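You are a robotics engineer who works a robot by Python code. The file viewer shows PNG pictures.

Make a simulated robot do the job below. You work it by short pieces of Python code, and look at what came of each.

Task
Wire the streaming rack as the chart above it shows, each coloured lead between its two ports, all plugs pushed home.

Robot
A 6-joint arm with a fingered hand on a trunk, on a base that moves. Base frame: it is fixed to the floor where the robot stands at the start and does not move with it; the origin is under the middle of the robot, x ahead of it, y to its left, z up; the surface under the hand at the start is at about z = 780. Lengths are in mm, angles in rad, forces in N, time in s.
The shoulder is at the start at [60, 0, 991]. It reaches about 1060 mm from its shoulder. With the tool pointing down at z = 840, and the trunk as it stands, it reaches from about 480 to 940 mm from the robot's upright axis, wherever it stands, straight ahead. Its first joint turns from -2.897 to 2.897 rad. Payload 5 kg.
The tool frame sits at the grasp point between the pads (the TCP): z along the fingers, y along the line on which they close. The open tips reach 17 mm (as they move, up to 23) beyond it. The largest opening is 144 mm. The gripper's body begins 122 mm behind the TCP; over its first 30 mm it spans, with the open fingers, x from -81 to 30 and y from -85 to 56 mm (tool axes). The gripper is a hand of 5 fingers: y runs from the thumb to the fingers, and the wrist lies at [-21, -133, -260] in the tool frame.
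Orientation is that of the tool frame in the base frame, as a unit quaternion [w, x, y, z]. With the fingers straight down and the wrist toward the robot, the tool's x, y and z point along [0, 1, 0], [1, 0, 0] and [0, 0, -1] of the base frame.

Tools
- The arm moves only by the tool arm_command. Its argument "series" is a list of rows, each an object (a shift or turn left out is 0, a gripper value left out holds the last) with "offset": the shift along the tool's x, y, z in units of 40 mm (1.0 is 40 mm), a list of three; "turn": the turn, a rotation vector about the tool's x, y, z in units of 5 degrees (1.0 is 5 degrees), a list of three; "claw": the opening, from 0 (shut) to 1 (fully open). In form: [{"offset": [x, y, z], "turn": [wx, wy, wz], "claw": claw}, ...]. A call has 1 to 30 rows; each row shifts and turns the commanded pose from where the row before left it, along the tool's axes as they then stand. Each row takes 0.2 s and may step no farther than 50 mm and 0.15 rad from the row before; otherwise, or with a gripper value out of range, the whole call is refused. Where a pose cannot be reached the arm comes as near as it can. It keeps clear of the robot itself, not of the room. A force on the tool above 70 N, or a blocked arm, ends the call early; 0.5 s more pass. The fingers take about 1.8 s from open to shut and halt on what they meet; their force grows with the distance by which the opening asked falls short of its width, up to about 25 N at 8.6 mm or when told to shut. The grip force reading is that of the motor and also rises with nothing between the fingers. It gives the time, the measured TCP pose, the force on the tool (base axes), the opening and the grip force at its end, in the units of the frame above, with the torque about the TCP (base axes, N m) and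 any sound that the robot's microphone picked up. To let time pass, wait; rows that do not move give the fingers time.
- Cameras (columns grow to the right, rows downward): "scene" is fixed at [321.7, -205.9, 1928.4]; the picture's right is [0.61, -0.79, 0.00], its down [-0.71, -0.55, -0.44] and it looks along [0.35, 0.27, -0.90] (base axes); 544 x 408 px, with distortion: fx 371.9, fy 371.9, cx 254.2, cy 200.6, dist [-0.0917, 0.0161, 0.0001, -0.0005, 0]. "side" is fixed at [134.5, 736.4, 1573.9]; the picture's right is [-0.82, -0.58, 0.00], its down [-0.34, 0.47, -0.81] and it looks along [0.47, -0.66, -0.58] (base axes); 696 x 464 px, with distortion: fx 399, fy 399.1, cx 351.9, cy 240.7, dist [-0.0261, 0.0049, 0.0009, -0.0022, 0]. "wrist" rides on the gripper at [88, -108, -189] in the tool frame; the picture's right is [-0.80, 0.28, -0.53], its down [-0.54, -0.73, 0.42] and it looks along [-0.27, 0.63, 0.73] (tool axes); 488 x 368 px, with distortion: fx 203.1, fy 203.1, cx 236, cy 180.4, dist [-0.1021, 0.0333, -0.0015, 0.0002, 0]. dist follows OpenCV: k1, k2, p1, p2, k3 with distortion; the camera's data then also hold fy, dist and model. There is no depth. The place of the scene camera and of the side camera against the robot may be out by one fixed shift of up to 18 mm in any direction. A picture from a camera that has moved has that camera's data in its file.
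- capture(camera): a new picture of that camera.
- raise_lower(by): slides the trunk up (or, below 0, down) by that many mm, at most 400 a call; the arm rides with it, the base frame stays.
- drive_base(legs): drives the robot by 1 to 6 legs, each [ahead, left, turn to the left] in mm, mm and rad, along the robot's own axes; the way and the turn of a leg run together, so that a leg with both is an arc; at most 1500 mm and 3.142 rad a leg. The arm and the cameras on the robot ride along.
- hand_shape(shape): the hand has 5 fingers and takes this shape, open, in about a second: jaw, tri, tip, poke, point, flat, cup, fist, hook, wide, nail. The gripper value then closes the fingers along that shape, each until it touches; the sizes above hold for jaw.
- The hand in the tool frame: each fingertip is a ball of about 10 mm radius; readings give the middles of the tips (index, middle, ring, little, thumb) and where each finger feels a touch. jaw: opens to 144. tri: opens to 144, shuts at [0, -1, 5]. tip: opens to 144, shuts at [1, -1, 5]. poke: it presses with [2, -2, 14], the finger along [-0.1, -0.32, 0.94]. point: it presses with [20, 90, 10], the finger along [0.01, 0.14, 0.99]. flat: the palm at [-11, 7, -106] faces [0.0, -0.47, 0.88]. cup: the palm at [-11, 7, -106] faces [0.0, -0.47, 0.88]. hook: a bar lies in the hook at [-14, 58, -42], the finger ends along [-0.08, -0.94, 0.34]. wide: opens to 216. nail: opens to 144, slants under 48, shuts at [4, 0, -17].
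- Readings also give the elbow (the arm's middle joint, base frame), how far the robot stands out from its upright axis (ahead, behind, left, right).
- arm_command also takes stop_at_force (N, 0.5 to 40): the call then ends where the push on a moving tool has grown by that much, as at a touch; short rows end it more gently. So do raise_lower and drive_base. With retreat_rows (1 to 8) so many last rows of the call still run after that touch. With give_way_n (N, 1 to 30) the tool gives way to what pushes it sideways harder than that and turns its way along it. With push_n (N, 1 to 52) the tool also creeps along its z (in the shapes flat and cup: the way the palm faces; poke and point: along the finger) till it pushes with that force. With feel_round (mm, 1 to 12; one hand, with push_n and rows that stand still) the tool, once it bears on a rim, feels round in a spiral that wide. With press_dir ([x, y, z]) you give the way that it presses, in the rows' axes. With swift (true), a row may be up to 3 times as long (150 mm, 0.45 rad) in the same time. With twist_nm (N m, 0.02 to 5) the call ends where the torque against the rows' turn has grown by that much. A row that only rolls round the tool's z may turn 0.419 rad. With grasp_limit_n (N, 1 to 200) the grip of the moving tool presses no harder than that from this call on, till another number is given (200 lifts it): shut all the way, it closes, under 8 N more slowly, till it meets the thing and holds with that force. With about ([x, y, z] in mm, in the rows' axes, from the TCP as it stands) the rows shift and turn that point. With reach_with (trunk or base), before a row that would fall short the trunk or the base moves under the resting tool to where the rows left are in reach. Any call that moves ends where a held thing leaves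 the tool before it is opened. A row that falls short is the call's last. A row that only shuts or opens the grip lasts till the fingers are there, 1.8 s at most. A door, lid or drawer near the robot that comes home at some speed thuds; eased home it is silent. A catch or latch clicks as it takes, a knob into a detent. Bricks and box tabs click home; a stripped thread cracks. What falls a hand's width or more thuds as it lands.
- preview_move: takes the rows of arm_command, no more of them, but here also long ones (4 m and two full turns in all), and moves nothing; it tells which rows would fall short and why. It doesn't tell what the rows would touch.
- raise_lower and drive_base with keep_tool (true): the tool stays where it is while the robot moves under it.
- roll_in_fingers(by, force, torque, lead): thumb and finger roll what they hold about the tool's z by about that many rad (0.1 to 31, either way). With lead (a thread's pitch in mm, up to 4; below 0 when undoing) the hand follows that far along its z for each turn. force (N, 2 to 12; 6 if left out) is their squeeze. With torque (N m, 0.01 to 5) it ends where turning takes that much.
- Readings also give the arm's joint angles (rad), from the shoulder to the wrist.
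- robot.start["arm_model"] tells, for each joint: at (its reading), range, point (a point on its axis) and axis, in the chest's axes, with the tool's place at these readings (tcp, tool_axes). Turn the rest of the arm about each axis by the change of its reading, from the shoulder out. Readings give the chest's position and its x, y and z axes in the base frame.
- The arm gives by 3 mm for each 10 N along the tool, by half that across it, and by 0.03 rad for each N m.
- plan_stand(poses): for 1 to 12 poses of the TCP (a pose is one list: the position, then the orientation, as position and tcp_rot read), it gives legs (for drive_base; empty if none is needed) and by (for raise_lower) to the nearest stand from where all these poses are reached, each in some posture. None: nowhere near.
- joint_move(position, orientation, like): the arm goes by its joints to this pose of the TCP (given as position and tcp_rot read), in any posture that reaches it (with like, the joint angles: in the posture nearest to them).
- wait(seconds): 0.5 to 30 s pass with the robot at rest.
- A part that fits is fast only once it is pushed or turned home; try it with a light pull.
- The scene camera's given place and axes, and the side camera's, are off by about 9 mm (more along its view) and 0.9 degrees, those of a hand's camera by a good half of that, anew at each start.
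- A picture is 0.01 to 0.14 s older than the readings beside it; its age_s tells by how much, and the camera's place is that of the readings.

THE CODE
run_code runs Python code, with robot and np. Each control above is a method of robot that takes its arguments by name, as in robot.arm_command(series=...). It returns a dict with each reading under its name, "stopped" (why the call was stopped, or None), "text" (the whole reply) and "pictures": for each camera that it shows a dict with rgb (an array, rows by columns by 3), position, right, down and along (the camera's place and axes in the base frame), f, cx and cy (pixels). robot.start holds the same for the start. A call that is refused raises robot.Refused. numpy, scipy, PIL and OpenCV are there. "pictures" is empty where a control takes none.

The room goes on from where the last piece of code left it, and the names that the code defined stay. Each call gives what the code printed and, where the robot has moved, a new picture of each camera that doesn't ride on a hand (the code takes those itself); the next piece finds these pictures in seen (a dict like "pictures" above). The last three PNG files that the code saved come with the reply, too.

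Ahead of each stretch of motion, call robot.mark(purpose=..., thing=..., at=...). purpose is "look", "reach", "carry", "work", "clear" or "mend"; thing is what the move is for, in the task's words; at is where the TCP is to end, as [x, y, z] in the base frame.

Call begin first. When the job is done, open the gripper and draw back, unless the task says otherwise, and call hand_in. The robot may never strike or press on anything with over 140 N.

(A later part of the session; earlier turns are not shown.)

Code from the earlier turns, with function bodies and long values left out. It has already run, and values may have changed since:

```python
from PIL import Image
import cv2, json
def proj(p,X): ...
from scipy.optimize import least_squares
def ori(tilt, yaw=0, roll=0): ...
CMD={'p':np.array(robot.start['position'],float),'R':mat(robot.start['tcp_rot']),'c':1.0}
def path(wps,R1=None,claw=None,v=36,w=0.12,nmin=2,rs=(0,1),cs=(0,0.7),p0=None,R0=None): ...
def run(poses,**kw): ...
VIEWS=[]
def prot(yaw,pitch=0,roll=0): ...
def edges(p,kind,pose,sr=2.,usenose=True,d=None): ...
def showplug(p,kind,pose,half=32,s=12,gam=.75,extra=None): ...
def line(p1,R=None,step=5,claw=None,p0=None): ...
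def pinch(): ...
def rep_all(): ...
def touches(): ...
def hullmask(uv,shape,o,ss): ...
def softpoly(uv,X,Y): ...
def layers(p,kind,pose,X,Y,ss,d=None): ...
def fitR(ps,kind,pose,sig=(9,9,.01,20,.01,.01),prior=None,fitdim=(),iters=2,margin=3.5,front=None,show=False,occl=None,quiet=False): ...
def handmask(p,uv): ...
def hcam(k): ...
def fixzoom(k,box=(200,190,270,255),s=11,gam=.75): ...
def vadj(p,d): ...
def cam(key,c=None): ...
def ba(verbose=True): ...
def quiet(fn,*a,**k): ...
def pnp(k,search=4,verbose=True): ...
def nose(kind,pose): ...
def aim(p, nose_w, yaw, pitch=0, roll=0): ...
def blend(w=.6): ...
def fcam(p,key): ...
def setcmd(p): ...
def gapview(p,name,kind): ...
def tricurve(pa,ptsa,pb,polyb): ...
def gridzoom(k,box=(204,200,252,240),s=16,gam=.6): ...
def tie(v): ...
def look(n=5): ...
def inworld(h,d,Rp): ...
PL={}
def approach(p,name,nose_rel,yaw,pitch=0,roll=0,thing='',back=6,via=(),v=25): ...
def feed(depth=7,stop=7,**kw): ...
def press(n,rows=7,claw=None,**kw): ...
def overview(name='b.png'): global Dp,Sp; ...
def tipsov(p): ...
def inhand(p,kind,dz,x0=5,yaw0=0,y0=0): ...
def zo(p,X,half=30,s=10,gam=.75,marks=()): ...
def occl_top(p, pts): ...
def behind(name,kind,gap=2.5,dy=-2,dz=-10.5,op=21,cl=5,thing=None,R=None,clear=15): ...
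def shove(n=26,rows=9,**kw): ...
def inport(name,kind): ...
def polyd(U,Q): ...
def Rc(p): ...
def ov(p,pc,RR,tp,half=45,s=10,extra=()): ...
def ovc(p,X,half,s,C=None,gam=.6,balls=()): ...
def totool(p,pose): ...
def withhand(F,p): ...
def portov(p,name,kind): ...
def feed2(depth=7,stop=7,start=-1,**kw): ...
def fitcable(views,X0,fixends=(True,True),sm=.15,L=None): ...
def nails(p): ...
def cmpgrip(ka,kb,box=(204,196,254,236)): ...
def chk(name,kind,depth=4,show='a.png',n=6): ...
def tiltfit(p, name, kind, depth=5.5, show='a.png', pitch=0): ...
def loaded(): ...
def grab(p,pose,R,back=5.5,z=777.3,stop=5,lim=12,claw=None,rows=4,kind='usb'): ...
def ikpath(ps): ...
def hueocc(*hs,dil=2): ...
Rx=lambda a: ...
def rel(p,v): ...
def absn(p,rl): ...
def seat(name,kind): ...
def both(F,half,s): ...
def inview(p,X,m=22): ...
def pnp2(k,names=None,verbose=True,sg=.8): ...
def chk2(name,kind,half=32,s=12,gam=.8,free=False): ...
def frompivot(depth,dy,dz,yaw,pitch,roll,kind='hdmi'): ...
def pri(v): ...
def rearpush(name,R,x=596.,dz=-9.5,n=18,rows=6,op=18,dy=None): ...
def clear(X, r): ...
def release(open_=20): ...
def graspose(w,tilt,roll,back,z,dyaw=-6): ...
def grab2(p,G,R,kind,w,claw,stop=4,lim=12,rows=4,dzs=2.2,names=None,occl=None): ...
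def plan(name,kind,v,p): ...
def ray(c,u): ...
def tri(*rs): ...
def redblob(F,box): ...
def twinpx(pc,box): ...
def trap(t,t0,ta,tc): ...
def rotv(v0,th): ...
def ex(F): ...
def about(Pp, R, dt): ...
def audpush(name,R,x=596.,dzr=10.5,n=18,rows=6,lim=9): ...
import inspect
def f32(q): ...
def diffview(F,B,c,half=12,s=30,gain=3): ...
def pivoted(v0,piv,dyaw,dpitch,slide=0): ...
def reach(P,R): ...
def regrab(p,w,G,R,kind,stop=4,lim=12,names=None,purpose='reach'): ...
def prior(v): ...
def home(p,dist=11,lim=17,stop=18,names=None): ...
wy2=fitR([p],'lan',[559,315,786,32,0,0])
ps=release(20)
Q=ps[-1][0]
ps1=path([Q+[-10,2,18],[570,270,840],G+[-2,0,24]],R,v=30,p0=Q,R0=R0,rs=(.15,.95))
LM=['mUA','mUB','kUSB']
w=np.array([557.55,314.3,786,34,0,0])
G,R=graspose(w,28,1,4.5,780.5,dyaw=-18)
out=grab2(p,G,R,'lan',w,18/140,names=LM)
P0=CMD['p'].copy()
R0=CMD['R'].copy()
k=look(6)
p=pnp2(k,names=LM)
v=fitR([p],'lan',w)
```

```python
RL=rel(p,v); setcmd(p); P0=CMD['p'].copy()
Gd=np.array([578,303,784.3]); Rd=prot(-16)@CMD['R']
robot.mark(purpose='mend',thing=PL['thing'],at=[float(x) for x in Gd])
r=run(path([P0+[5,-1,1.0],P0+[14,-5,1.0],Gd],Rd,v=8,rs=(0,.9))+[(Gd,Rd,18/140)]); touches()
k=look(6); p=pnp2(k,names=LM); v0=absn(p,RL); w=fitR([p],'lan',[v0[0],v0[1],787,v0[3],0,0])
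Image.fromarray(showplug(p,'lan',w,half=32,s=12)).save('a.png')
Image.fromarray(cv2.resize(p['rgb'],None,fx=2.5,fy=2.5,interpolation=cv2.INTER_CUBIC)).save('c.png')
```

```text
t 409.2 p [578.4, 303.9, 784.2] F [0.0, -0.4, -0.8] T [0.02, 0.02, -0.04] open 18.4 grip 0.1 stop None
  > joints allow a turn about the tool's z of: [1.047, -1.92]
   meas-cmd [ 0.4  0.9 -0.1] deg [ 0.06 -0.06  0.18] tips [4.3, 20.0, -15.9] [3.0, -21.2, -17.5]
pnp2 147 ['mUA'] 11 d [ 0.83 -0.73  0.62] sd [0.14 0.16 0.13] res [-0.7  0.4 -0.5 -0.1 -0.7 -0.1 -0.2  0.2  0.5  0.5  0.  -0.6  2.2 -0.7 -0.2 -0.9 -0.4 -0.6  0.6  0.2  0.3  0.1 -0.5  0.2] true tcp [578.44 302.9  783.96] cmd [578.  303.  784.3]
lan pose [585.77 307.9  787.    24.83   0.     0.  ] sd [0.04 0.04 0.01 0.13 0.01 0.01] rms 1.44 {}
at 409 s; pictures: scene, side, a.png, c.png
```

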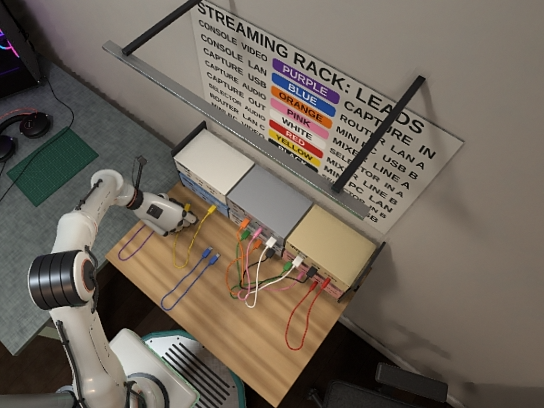

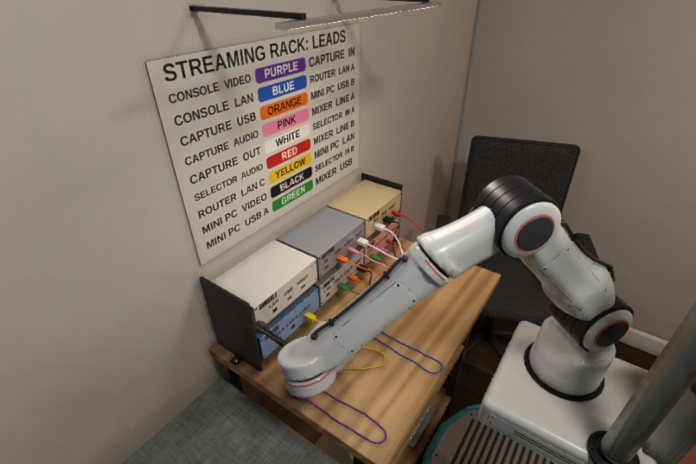

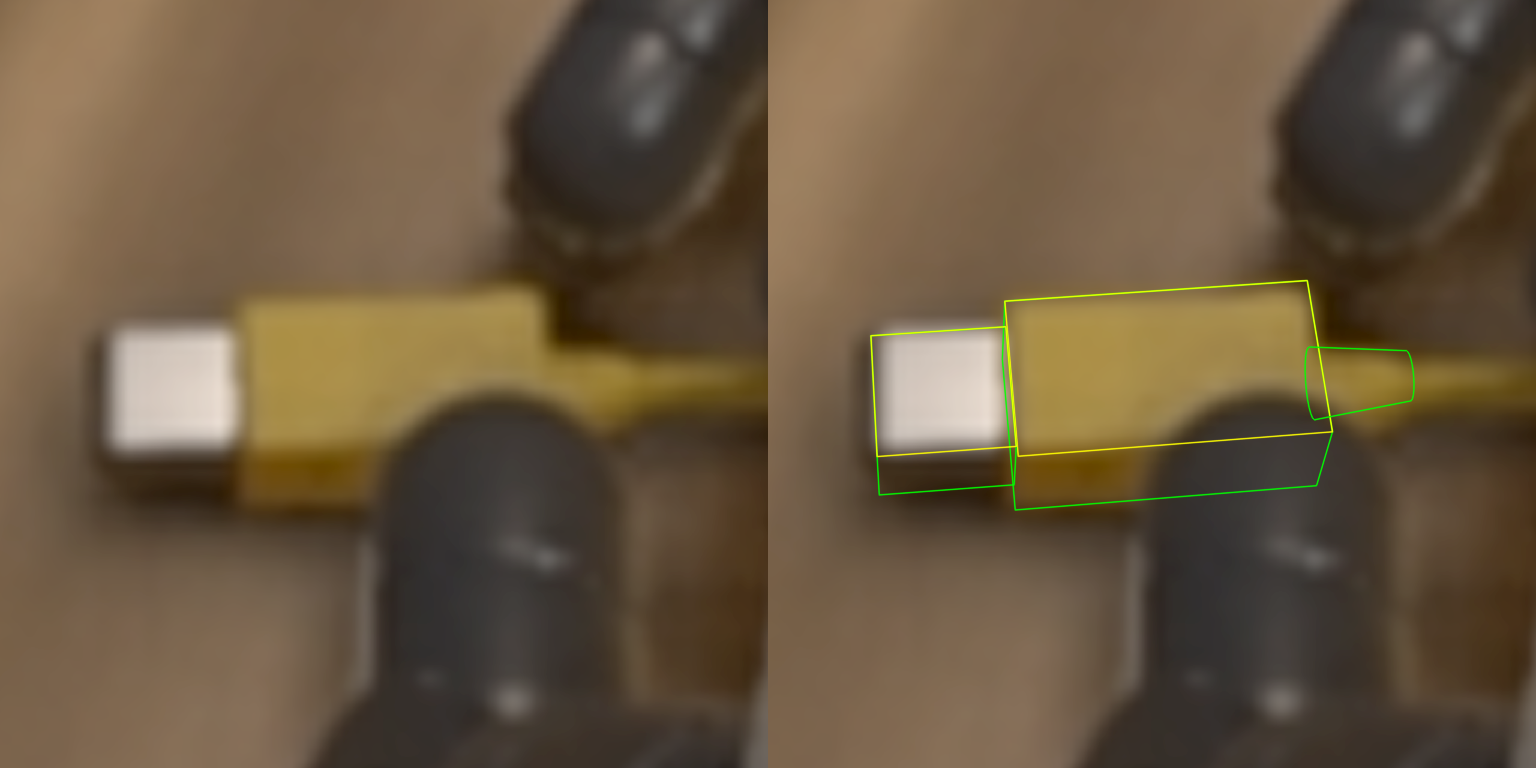

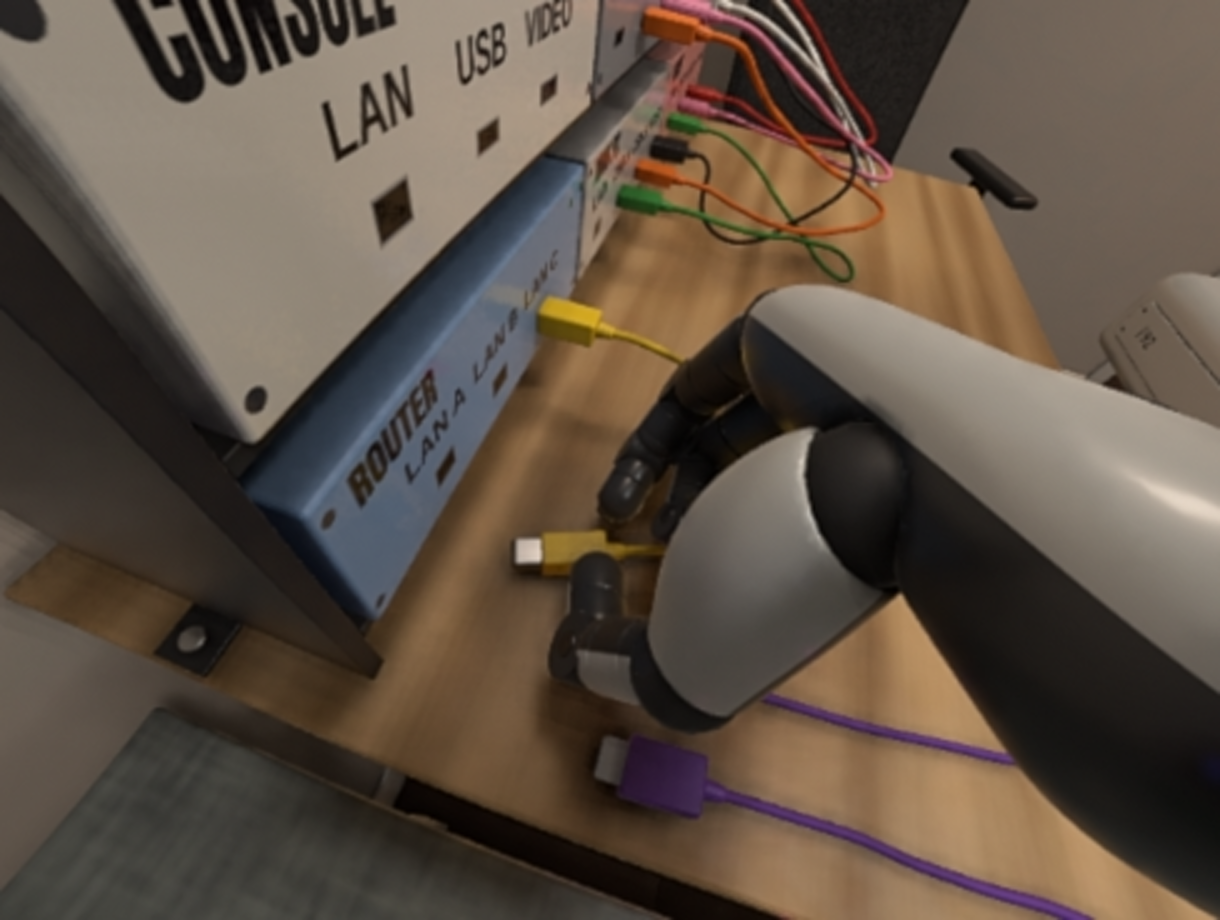

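```python
w=np.array([585.8,307.8,787.5,22.5,0,0]); G,R=graspose(w,28,-6,5,778.8,dyaw=-14); print(G)
k,p,v=regrab(p,w,G,R,'lan',names=LM,purpose='reach')
```

```text
[581.76 304.48 778.8 ]
t 410.2 p [581.1, 306.2, 777.6] F [-0.4, 0.5, -0.1] T [0.02, 0.04, 0.01] open 18.5 grip 0.2 stop None
  > joints allow a turn about the tool's z of: [1.047, -1.745]
   meas-cmd [-0.66  1.72 -1.2 ] deg [ 0.18 -0.13 -0.05] tips [4.3, 20.0, -15.9] [3.0, -21.2, -17.5]
t 411.9 p [580.6, 306.5, 778.6] F [-0.4, 0.2, 0.4] T [-0.01, 0.0, 0.04] open 9.3 grip 11.8 stop None
  > mean force: [-0.04, -0.03, 0.61]
  > touch: [[0.8, 7.0, -13.8], -, -, -, [0.7, -8.6, -10.9]]
  > joints allow a turn about the tool's z of: [1.047, -1.745]
   meas-cmd [-1.16  2.02 -0.2 ] deg [ 0.35 -0.13 -0.24] tips [3.4, 14.2, -16.4] [2.8, -16.4, -18.1]
touch world [[575.4, 299.9, 791.6], None, None, None, [574.5, 315.2, 787.6]]
pnp2 148 ['mUA', 'mUB', 'kUSB'] 10 d [ 1.12 -0.08 -0.91] sd [0.18 0.18 0.12] res [-0.2  1.  -0.6 -1.3 -2.  -3.4 -0.2  0.2 -0.5  0.1  0.4  0.2  0.  -0.1  0.3 -0.2 -0.1 -0.2 -0.1 -0.1  0.3  1.   0.5 -0.5  0.   1. ] true tcp [582.37 305.24 779.11] cmd [581.76 304.48 778.8 ]
lan pose [585.92 308.9  787.5   21.11  -0.    -0.  ] sd [0.04 0.05 0.01 0.19 0.01 0.01] rms 1.16 {}
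tcp in plug [-4.64 -2.13 -8.39] nails [array([-6.74, -8.18,  0.39]), array([-4.12,  7.18, -0.83])]
at 412 s; pictures: scene, side, a.png
```

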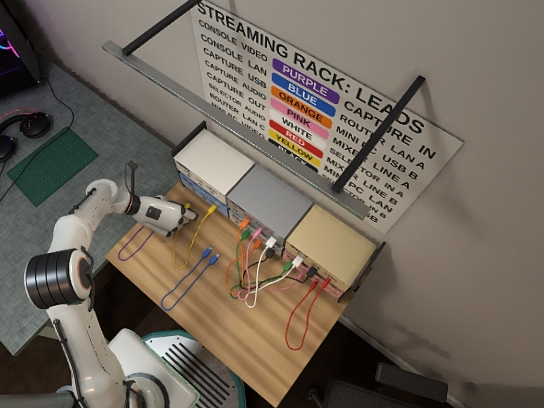

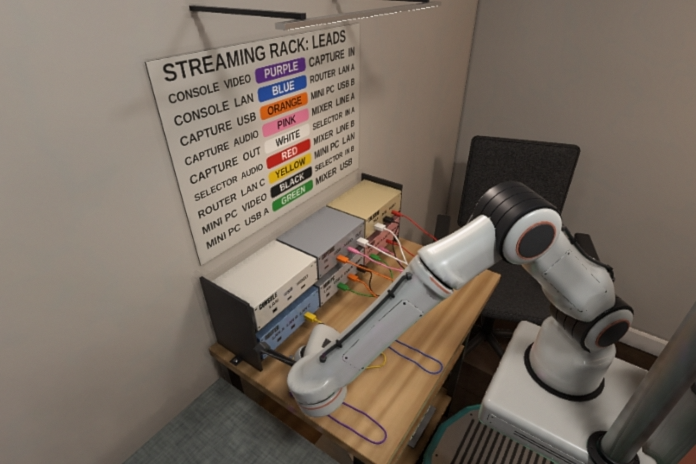

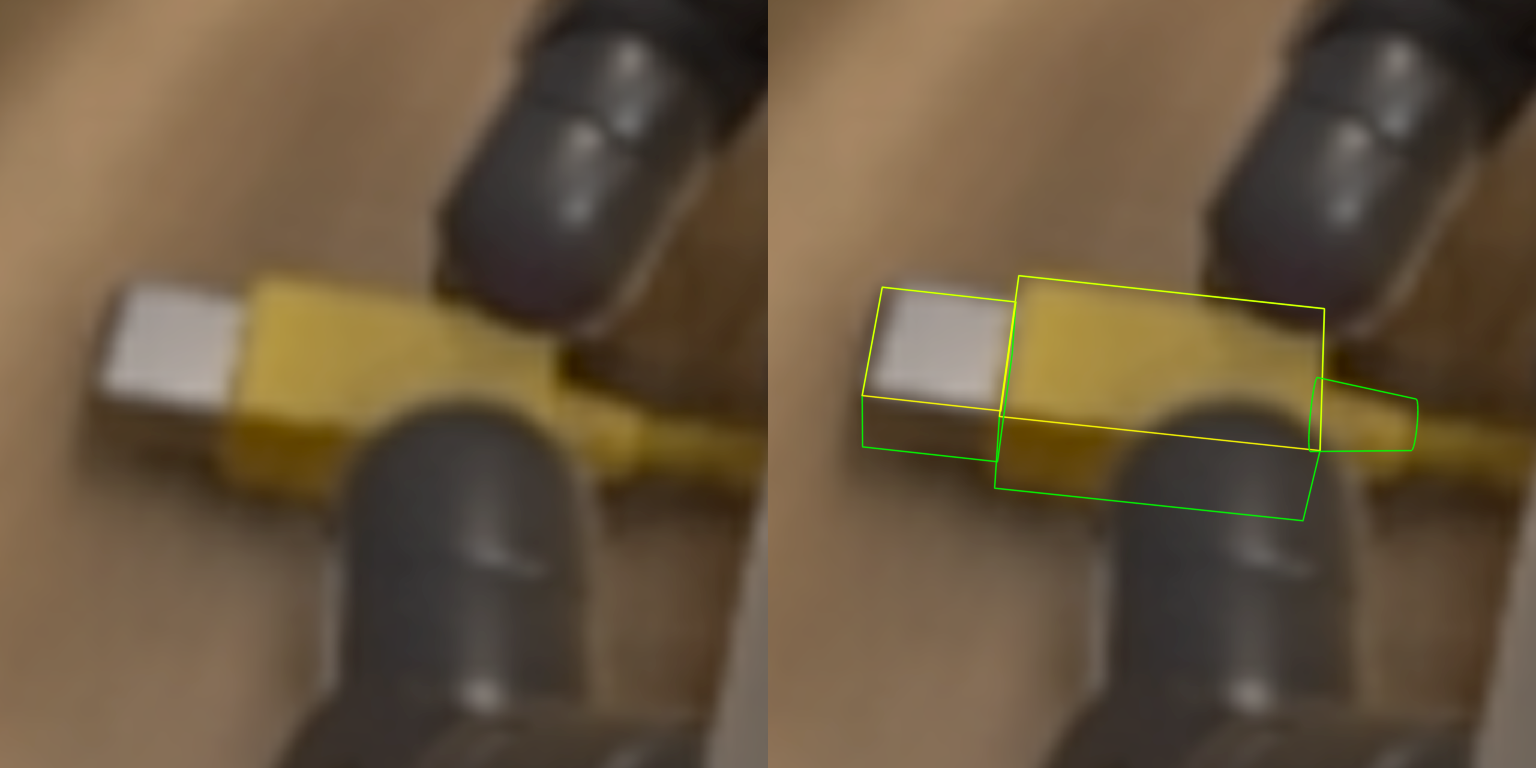

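```python
v=np.array([585.9,309.1,787.0,19,0,0]); RL=rel(p,v); kg=k
port,Rw,T0=plan('mLAN','lan',v,p); print(port,T0,port-T0)
setcmd(p); robot.mark(purpose='carry',thing=PL['thing'],at=[float(x) for x in T0])
ps=path([CMD['p']+[0,-1,18],[583,285,840],[584,225,880],[585,160,862],[587,134,840],T0-[12,0,0]],Rw,v=28,rs=(.05,.6))
print([round(clear(a+b@[88,-108,-189],22)) for a,b,c in ps], clear(T0+[15,0,0]+Rw@[88,-108,-189],22)); ikpath(ps)
r=run(ps); touches()
LM=['mUA','mUB','kUSB','mVID','rC']
k=look(8); p=pnp2(k,names=LM); v0=absn(p,RL); cmpgrip(kg,k,box=(200,190,260,236)); print(v0,nose('lan',v0))
Image.fromarray(showplug(p,'lan',v0,half=40,s=10,extra=portov(p,'mLAN','lan'))).save('a.png')
```

```text
[635.15 128.81 835.08] [604.79 126.45 827.19] [30.36  2.36  7.89]
[79, 78, 75, 76, 80, 86, 82, 76, 66, 52, 39, 33] 22.803959029870036
max err 1.5249609940325065e-11
t 414.9 p [591.7, 126.4, 825.5] F [0.4, 0.4, -0.3] T [-0.01, -0.01, -0.01] open 9.2 grip 13.0 stop None
  > touch: [[0.5, 6.4, -13.6], -, -, -, [0.4, -7.6, -11.1]]
  > joints allow a turn about the tool's z of: [1.047, -1.92]
   meas-cmd [-1.09 -0.05 -1.69] deg [ 0.14 -0.18 -0.14] tips [3.4, 14.2, -16.4] [2.8, -16.4, -18.1]
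touch world [[584.5, 122.5, 838.1], None, None, None, [588.3, 135.7, 834.6]]
pnp2 149 ['mUA', 'mUB', 'rC'] 4 d [-0.57 -1.13  1.96] sd [0.15 0.21 0.18] res [ 0.4  0.3 -0.2 -1.5  0.8  3.2 -0.7 -0.6 -1.4  0.8  1.  -2.8  0.4  0.4] true tcp [592.18 126.   826.36] cmd [592.79 126.45 827.19]
[596.78 128.46 834.26  -0.36   0.08   0.12] [622.53 128.3  834.3 ]
at 415 s; pictures: scene, side, c.png, a.png
```

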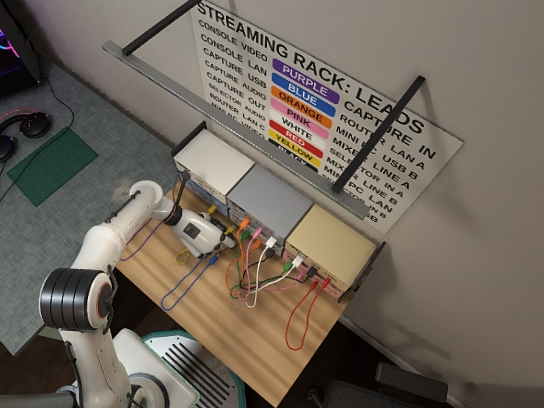

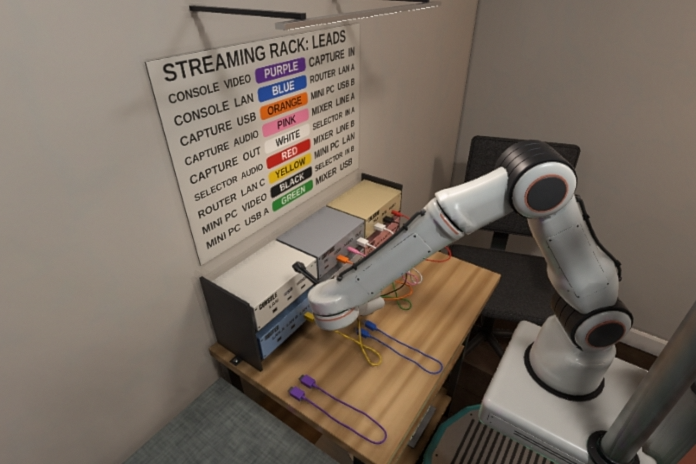

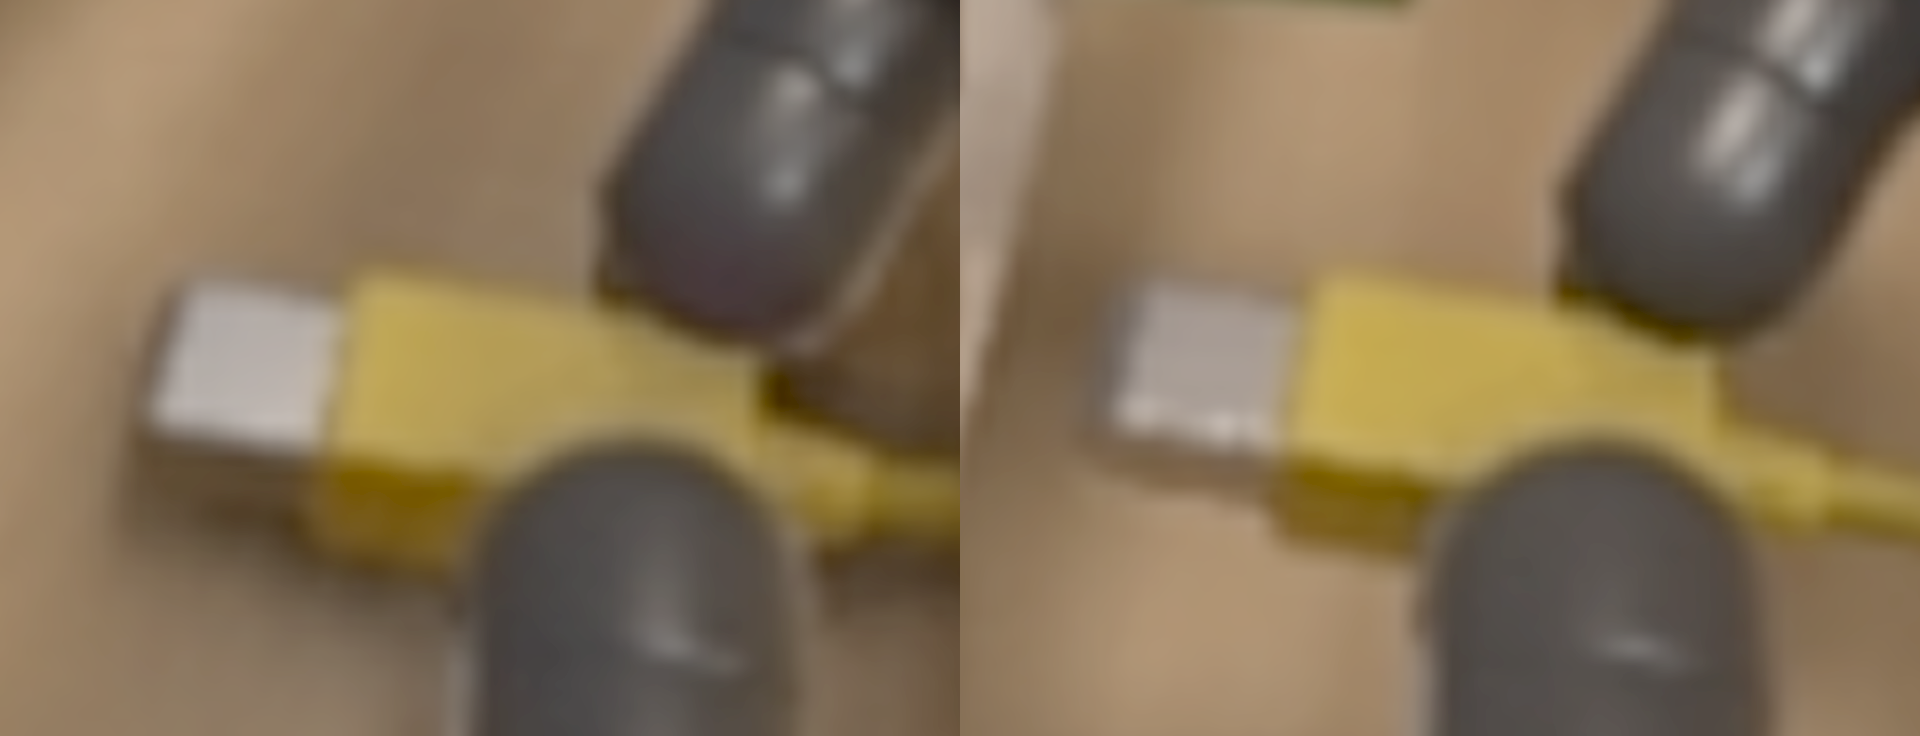

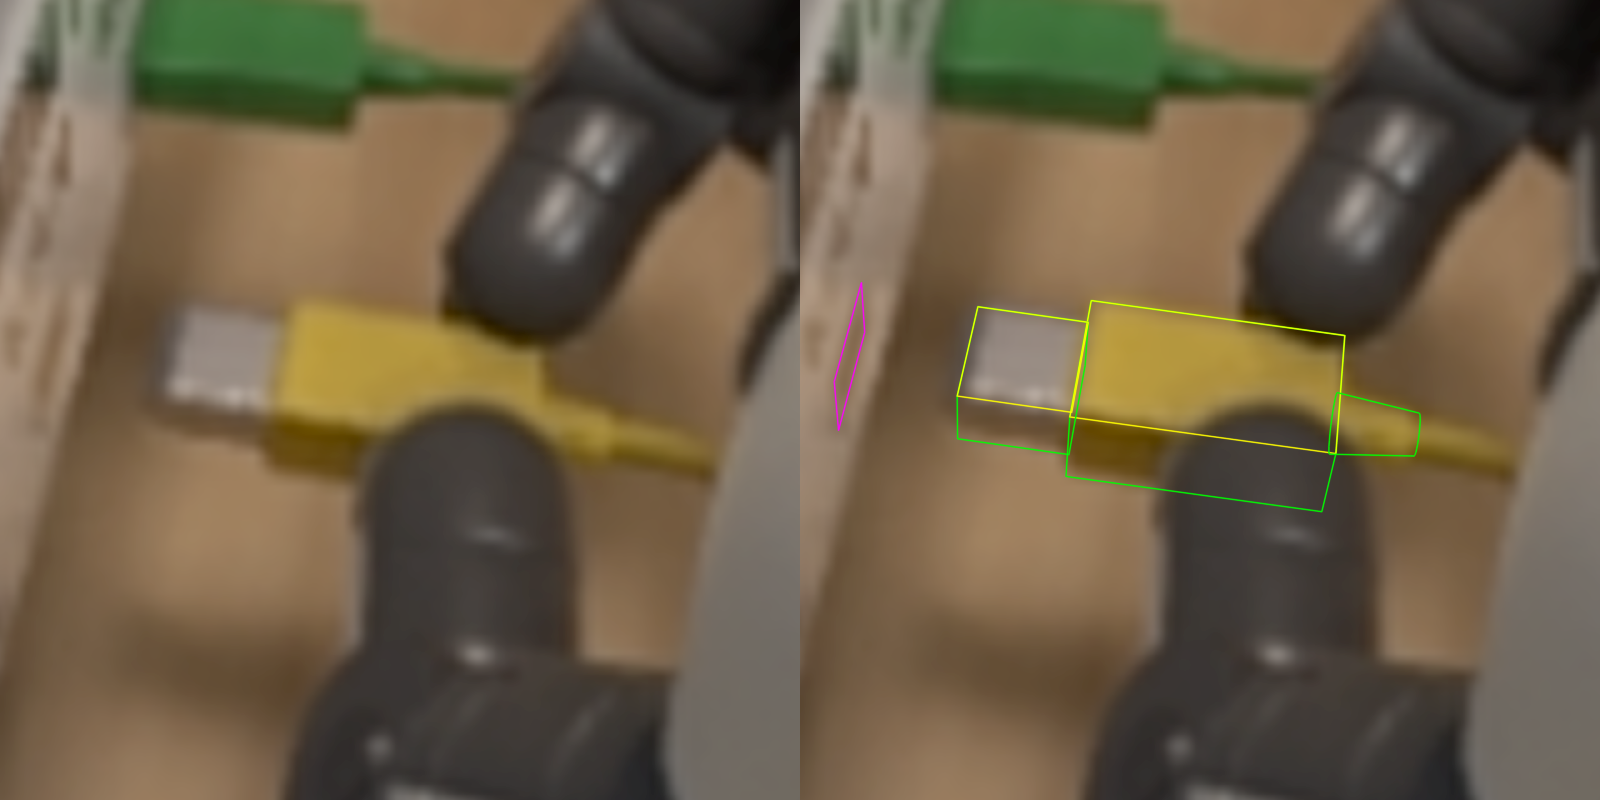

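```python
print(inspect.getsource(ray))
for uv in ([219,261],[222,250],[226,240]):
    d=ray(p,np.array([uv],float)); d=np.array(d).reshape(-1,3)[-1]
    for ty in (-40,-50,-60):
        o=p['R'].T@(p['position']-p['tcp']); dt=p['R'].T@d; s=(ty-o[1])/dt[1]; X=o+s*dt
        print(uv,ty,X,p['R']@X, 'rC pose',VIEWS[144]['R']@X)
Image.fromarray(cv2.resize(p['rgb'],None,fx=2.5,fy=2.5,interpolation=cv2.INTER_CUBIC)).save('c.png')
```

```text
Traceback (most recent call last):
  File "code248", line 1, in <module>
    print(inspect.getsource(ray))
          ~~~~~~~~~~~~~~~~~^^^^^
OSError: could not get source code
at 415 s; pictures: none, as the robot has not moved
```

```python
for uv in ([219,261],[222,250],[226,240]):
    for ty in (-40,-50,-60):
        so=least_squares(lambda a:proj(p,p['tcp']+p['R']@np.array([a[0],ty,a[1]]))[0]-uv,[10,-25]); X=np.array([so.x[0],ty,so.x[1]])
        print(uv,ty,X,p['R']@X, 'rC pose',VIEWS[144]['R']@X)
Image.fromarray(cv2.resize(p['rgb'],None,fx=2.5,fy=2.5,interpolation=cv2.INTER_CUBIC)).save('c.png')
```

```text
[219, 261] -40 [ -9.33 -40.    29.82] [ 13.67  34.9  -34.22] rC pose [ 10.36  41.3  -27.62]
[219, 261] -50 [  4.63 -50.    -1.89] [12.72 48.61 -0.88] rC pose [ 7.83 49.06  7.51]
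[219, 261] -60 [ 18.59 -60.   -33.61] [11.77 62.31 32.46] rC pose [ 5.31 56.83 42.63]
[222, 250] -40 [  6.66 -40.    -4.5 ] [11.32 39.06  3.33] rC pose [ 7.36 38.85 10.04]
[222, 250] -50 [ 18.23 -50.   -31.09] [10.72 52.14 31.07] rC pose [ 5.29 46.98 39.54]
[222, 250] -60 [ 29.8  -60.   -57.68] [10.12 65.22 58.81] rC pose [ 3.21 55.11 69.05]
[226, 240] -40 [ 17.24 -40.   -29.72] [ 8.59 42.25 30.36] rC pose [ 4.15 37.19 37.15]
[226, 240] -50 [ 27.24 -50.   -52.54] [ 8.4  54.86 54.06] rC pose [ 2.56 45.57 62.61]
[226, 240] -60 [ 37.23 -60.   -75.37] [ 8.21 67.47 77.77] rC pose [ 0.96 53.94 88.07]
at 415 s; pictures: c.png
```

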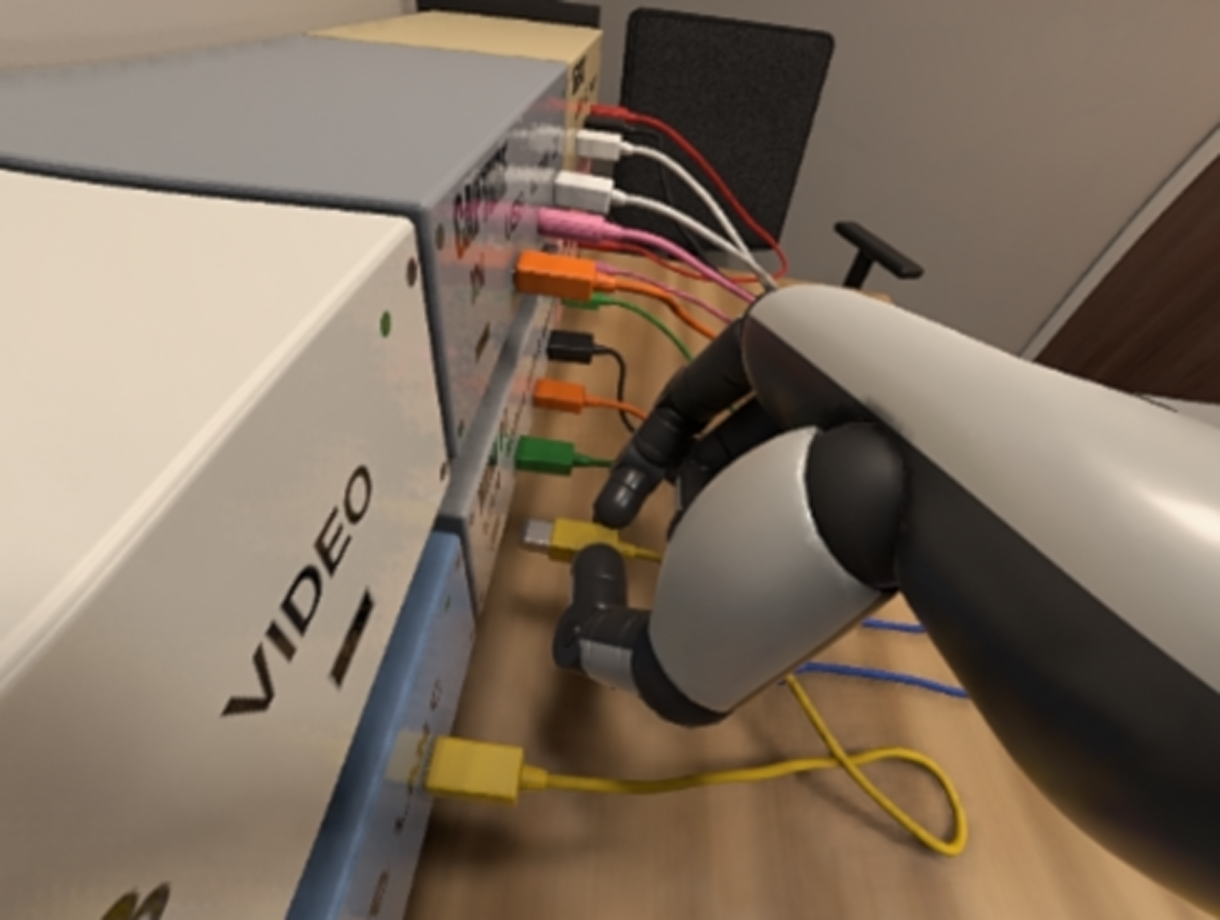

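```python
nw=np.array([622.6,128.3,834.3]); va=np.r_[nw-prot(-.2,0,0)@[25.75,0,0],-.2,0,0]; RL=rel(p,va); kg=k
approach(p,'mLAN',nw-p['tcp'],va[3],va[4],va[5],thing=PL['thing'],back=3.5)
k=look(6); p=pnp2(k,names=LM); v0=absn(p,RL); print(v0,nose('lan',v0),port)
Image.fromarray(showplug(p,'lan',v0,half=36,s=10,extra=portov(p,'mLAN','lan'))).save('a.png')
e=port-nose('lan',v0); print(e)
if abs(e[1])<1.2 and abs(e[2])<1.2:
    PL['T0']=PL['T0']+[0,e[1]*.6,e[2]*.6]
    r=feed2(9,5)
    k=look(6); p=pnp2(k,names=LM); v0=absn(p,RL); print(nose('lan',v0)); cmpgrip(kg,k,box=(200,190,260,236))
```

```text
t 415.7 p [600.8, 127.9, 826.6] F [0.5, 0.2, -0.3] T [-0.01, 0.01, -0.04] open 9.2 grip 12.3 stop None
  > touch: [[1.0, 7.1, -12.6], -, -, -, [0.7, -8.5, -11.0]]
  > joints allow a turn about the tool's z of: [1.047, -1.92]
   meas-cmd [-0.42  1.35 -0.55] deg [0.02 0.01 0.01] tips [3.4, 14.2, -16.4] [2.8, -16.4, -18.1]
off [-3.92  1.35 -0.55]
pnp2 150 ['mUA', 'mUB', 'kUSB', 'mVID', 'rC'] 2 d [ 0.34 -0.72  1.07] sd [0.18 0.3  0.45] res [ 0.6  0.4  0.3 -1.4 -3.4 -1.2  0.3 -0.6  1.5  3.6  0.2 -0.8 -1.7  4.4] true tcp [601.15 127.02 827.18] cmd [601.22 126.55 827.15]
[605.83 129.41 835.12  -0.2   -0.06  -0.03] [631.58 129.32 835.09] [635.15 128.81 835.08]
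[ 3.56 -0.51 -0.  ]
t 417.2 p [611.4, 127.4, 827.1] F [-4.5, 1.2, 0.2] T [0.0, -0.03, 0.03] open 9.2 grip 12.4 stop None
  > touch: [[1.4, 6.8, -11.4], -, -, -, [1.4, -7.9, -10.8]]
  > joints allow a turn about the tool's z of: [1.047, -1.92]
   meas-cmd [-2.32  1.16 -0.04] deg [0.02 0.01 0.01] tips [3.4, 14.2, -16.4] [2.3, -17.1, -17.9]
touch world [[605.9, 122.6, 838.3], None, None, None, [609.1, 136.9, 836.4]]
depth [ 6.68  1.16 -0.04]
pnp2 151 ['mUA', 'mUB', 'kUSB', 'mVID', 'rC'] 1 d [ 0.78 -0.55  0.52] sd [0.15 0.28 0.34] res [-0.5  1.   0.2 -1.1 -3.4  0.1 -0.6 -0.2  2.1  2.9  0.1 -0.7] true tcp [611.17 126.78 828.36] cmd [613.72 126.24 827.14]
[641.62 129.08 836.19]
at 417 s; pictures: scene, side, a.png, c.png
```

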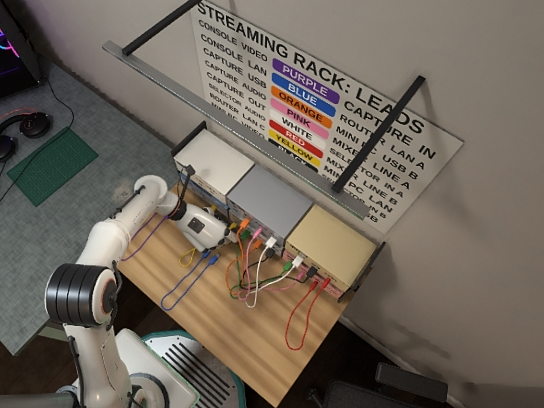

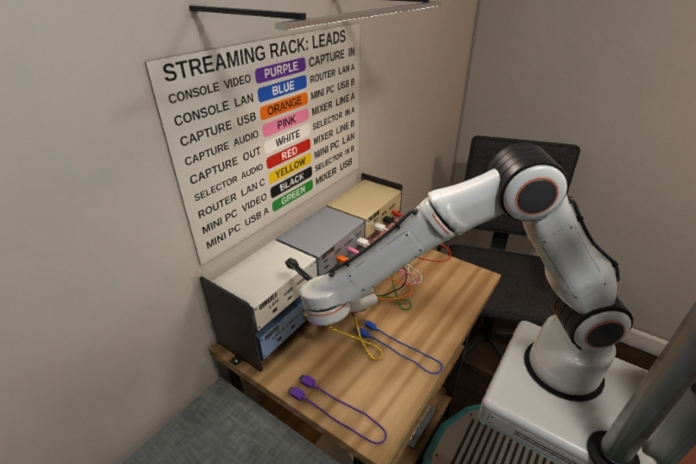

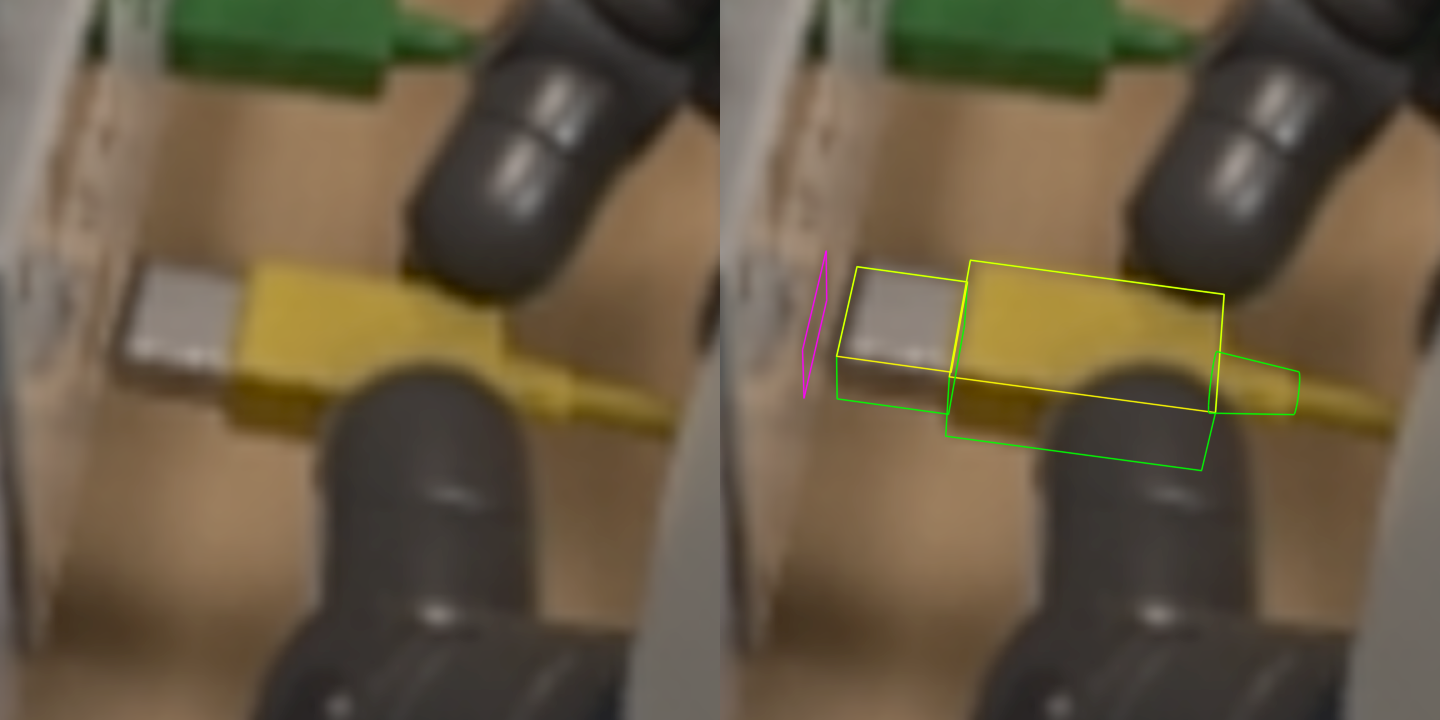

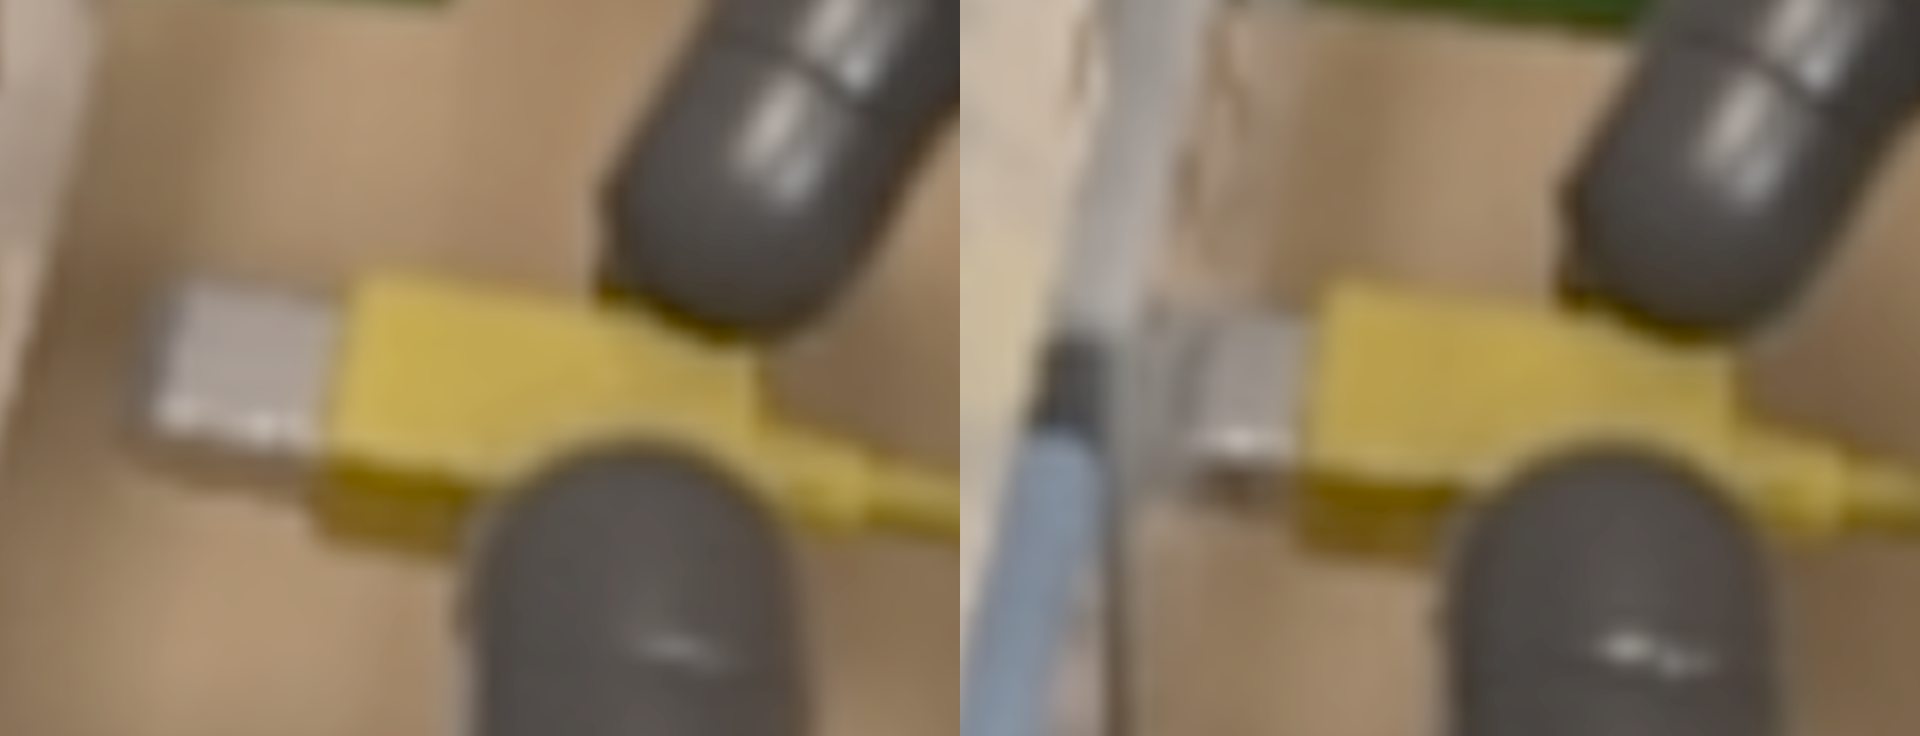

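```python
k,p,r=home(p,9.5,names=LM)
```

```text
t 418.9 p [617.2, 128.0, 828.4] F [-7.6, 1.6, 2.6] T [-0.01, -0.09, 0.07] open 8.9 grip 17.0 stop None
  > touch: [[-0.9, 7.7, -10.0], -, -, -, [-0.1, -7.9, -8.9]]
  > joints allow a turn about the tool's z of: [1.047, -1.92]
   meas-cmd [-3.47  1.22  0.04] deg [-0.   -0.18  0.05] tips [3.6, 14.8, -15.4] [1.1, -16.2, -19.1]
touch world [[610.3, 122.4, 837.3], None, None, None, [614.4, 137.3, 835.3]]
pnp2 152 ['mUB', 'kUSB', 'mVID', 'rC'] 0 d [0.47 0.56 1.41] sd [0.22 0.29 0.33] res [ 0.3 -0.9 -4.9 -0.2 -0.   0.1  0.7  0.5] true tcp [618.96 127.53 829.65] cmd [620.67 126.78 828.36]
at 419 s; pictures: scene, side, c.png
```

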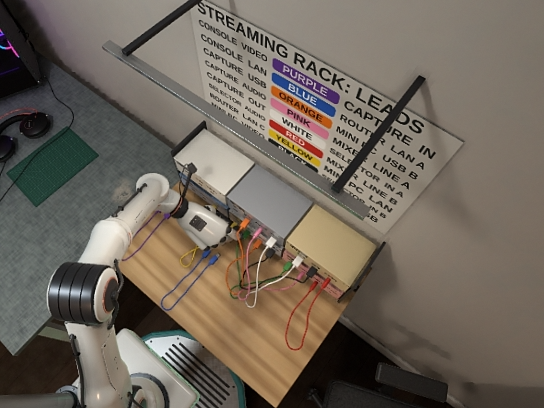

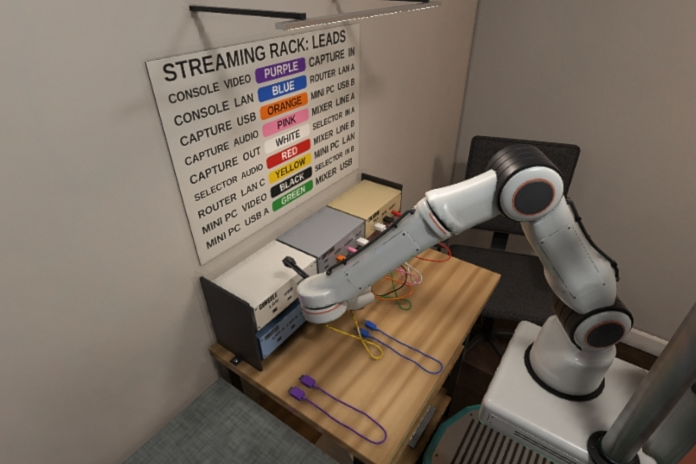

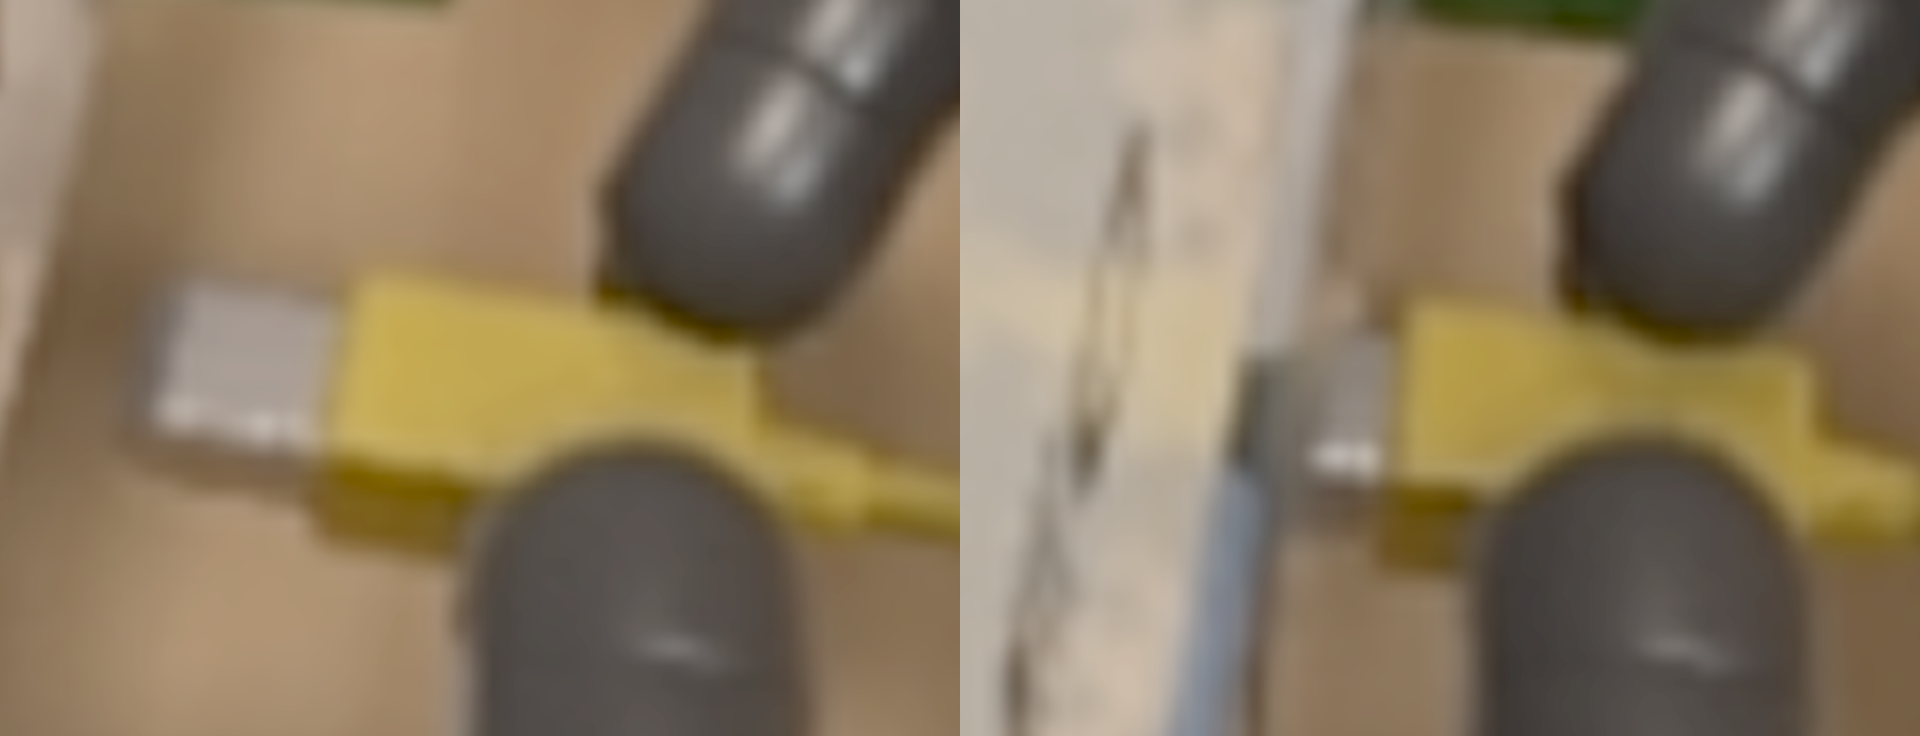

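```python
vs=fitR([p],'lan',frompivot(6.5,0,0,0,0,0,'lan'),sig=(5,1,.3,2,1,1),margin=2.5); print(nose('lan',vs)-port)
setcmd(p); P0=CMD['p'].copy(); R0=CMD['R'].copy()
# the true command lies about 2.6 mm ahead of the loaded hand
CMD['p']=P0+[2.6,-.4,-.6]
R1=Rx(-6)@ori(28,-6.5); G=np.array([vs[0]-6.5,port[1]-(R1@[3,-.6,-14])[1],824.6]); print(G)
robot.mark(purpose='mend',thing=PL['thing'],at=[float(x) for x in G])
ps=[(P0+[-.3,0,0],R0,None),(P0+[-.6,0,0],R0,16/140)]
ps+=line(G,R1,step=3.5,p0=ps[-1][0])
r=run(ps,stop_at_force=None) if False else run(ps); touches()
k=look(6); p=pnp2(k,names=LM); vs=fitR([p],'lan',vs,sig=(5,1,.5,3,2,1),margin=2.5); print(nose('lan',vs)-port)
Image.fromarray(showplug(p,'lan',vs,half=36,s=10,extra=portov(p,'mLAN','lan'))).save('a.png')
```

```text
lan pose [616.62 128.91 835.28  -0.95  -3.11   1.61] sd [0.07 0.21 0.29 0.47 0.68 0.59] rms 1.56 {}
[ 7.18 -0.32 -1.2 ]
[610.12 126.34 824.6 ]
t 421.0 p [610.7, 126.0, 823.5] F [0.4, 0.6, -0.4] T [-0.02, -0.03, -0.01] open 16.1 grip 0.0 stop None
  > joints allow a turn about the tool's z of: [1.222, -1.745]
   meas-cmd [ 0.58 -0.34 -1.1 ] deg [-0.15  0.24 -0.14] tips [3.9, 19.7, -14.9] [3.0, -20.4, -17.9]
pnp2 153 ['mUA', 'mUB', 'kUSB', 'mVID', 'rC'] 1 d [ 1.17 -0.32  0.58] sd [0.16 0.27 0.33] res [-0.1  0.8 -0.2 -1.  -3.  -0.2 -0.8 -0.2  0.6  3.5  0.3 -0.5] true tcp [610.54 125.37 823.83] cmd [610.12 126.34 824.6 ]
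lan pose [618.31 129.31 836.44   5.19  10.06  -3.31] sd [0.07 0.21 0.31 0.4  0.54 0.38] rms 1.38 {}
[8.41 2.79 5.86]
at 421 s; pictures: scene, side, a.png
```

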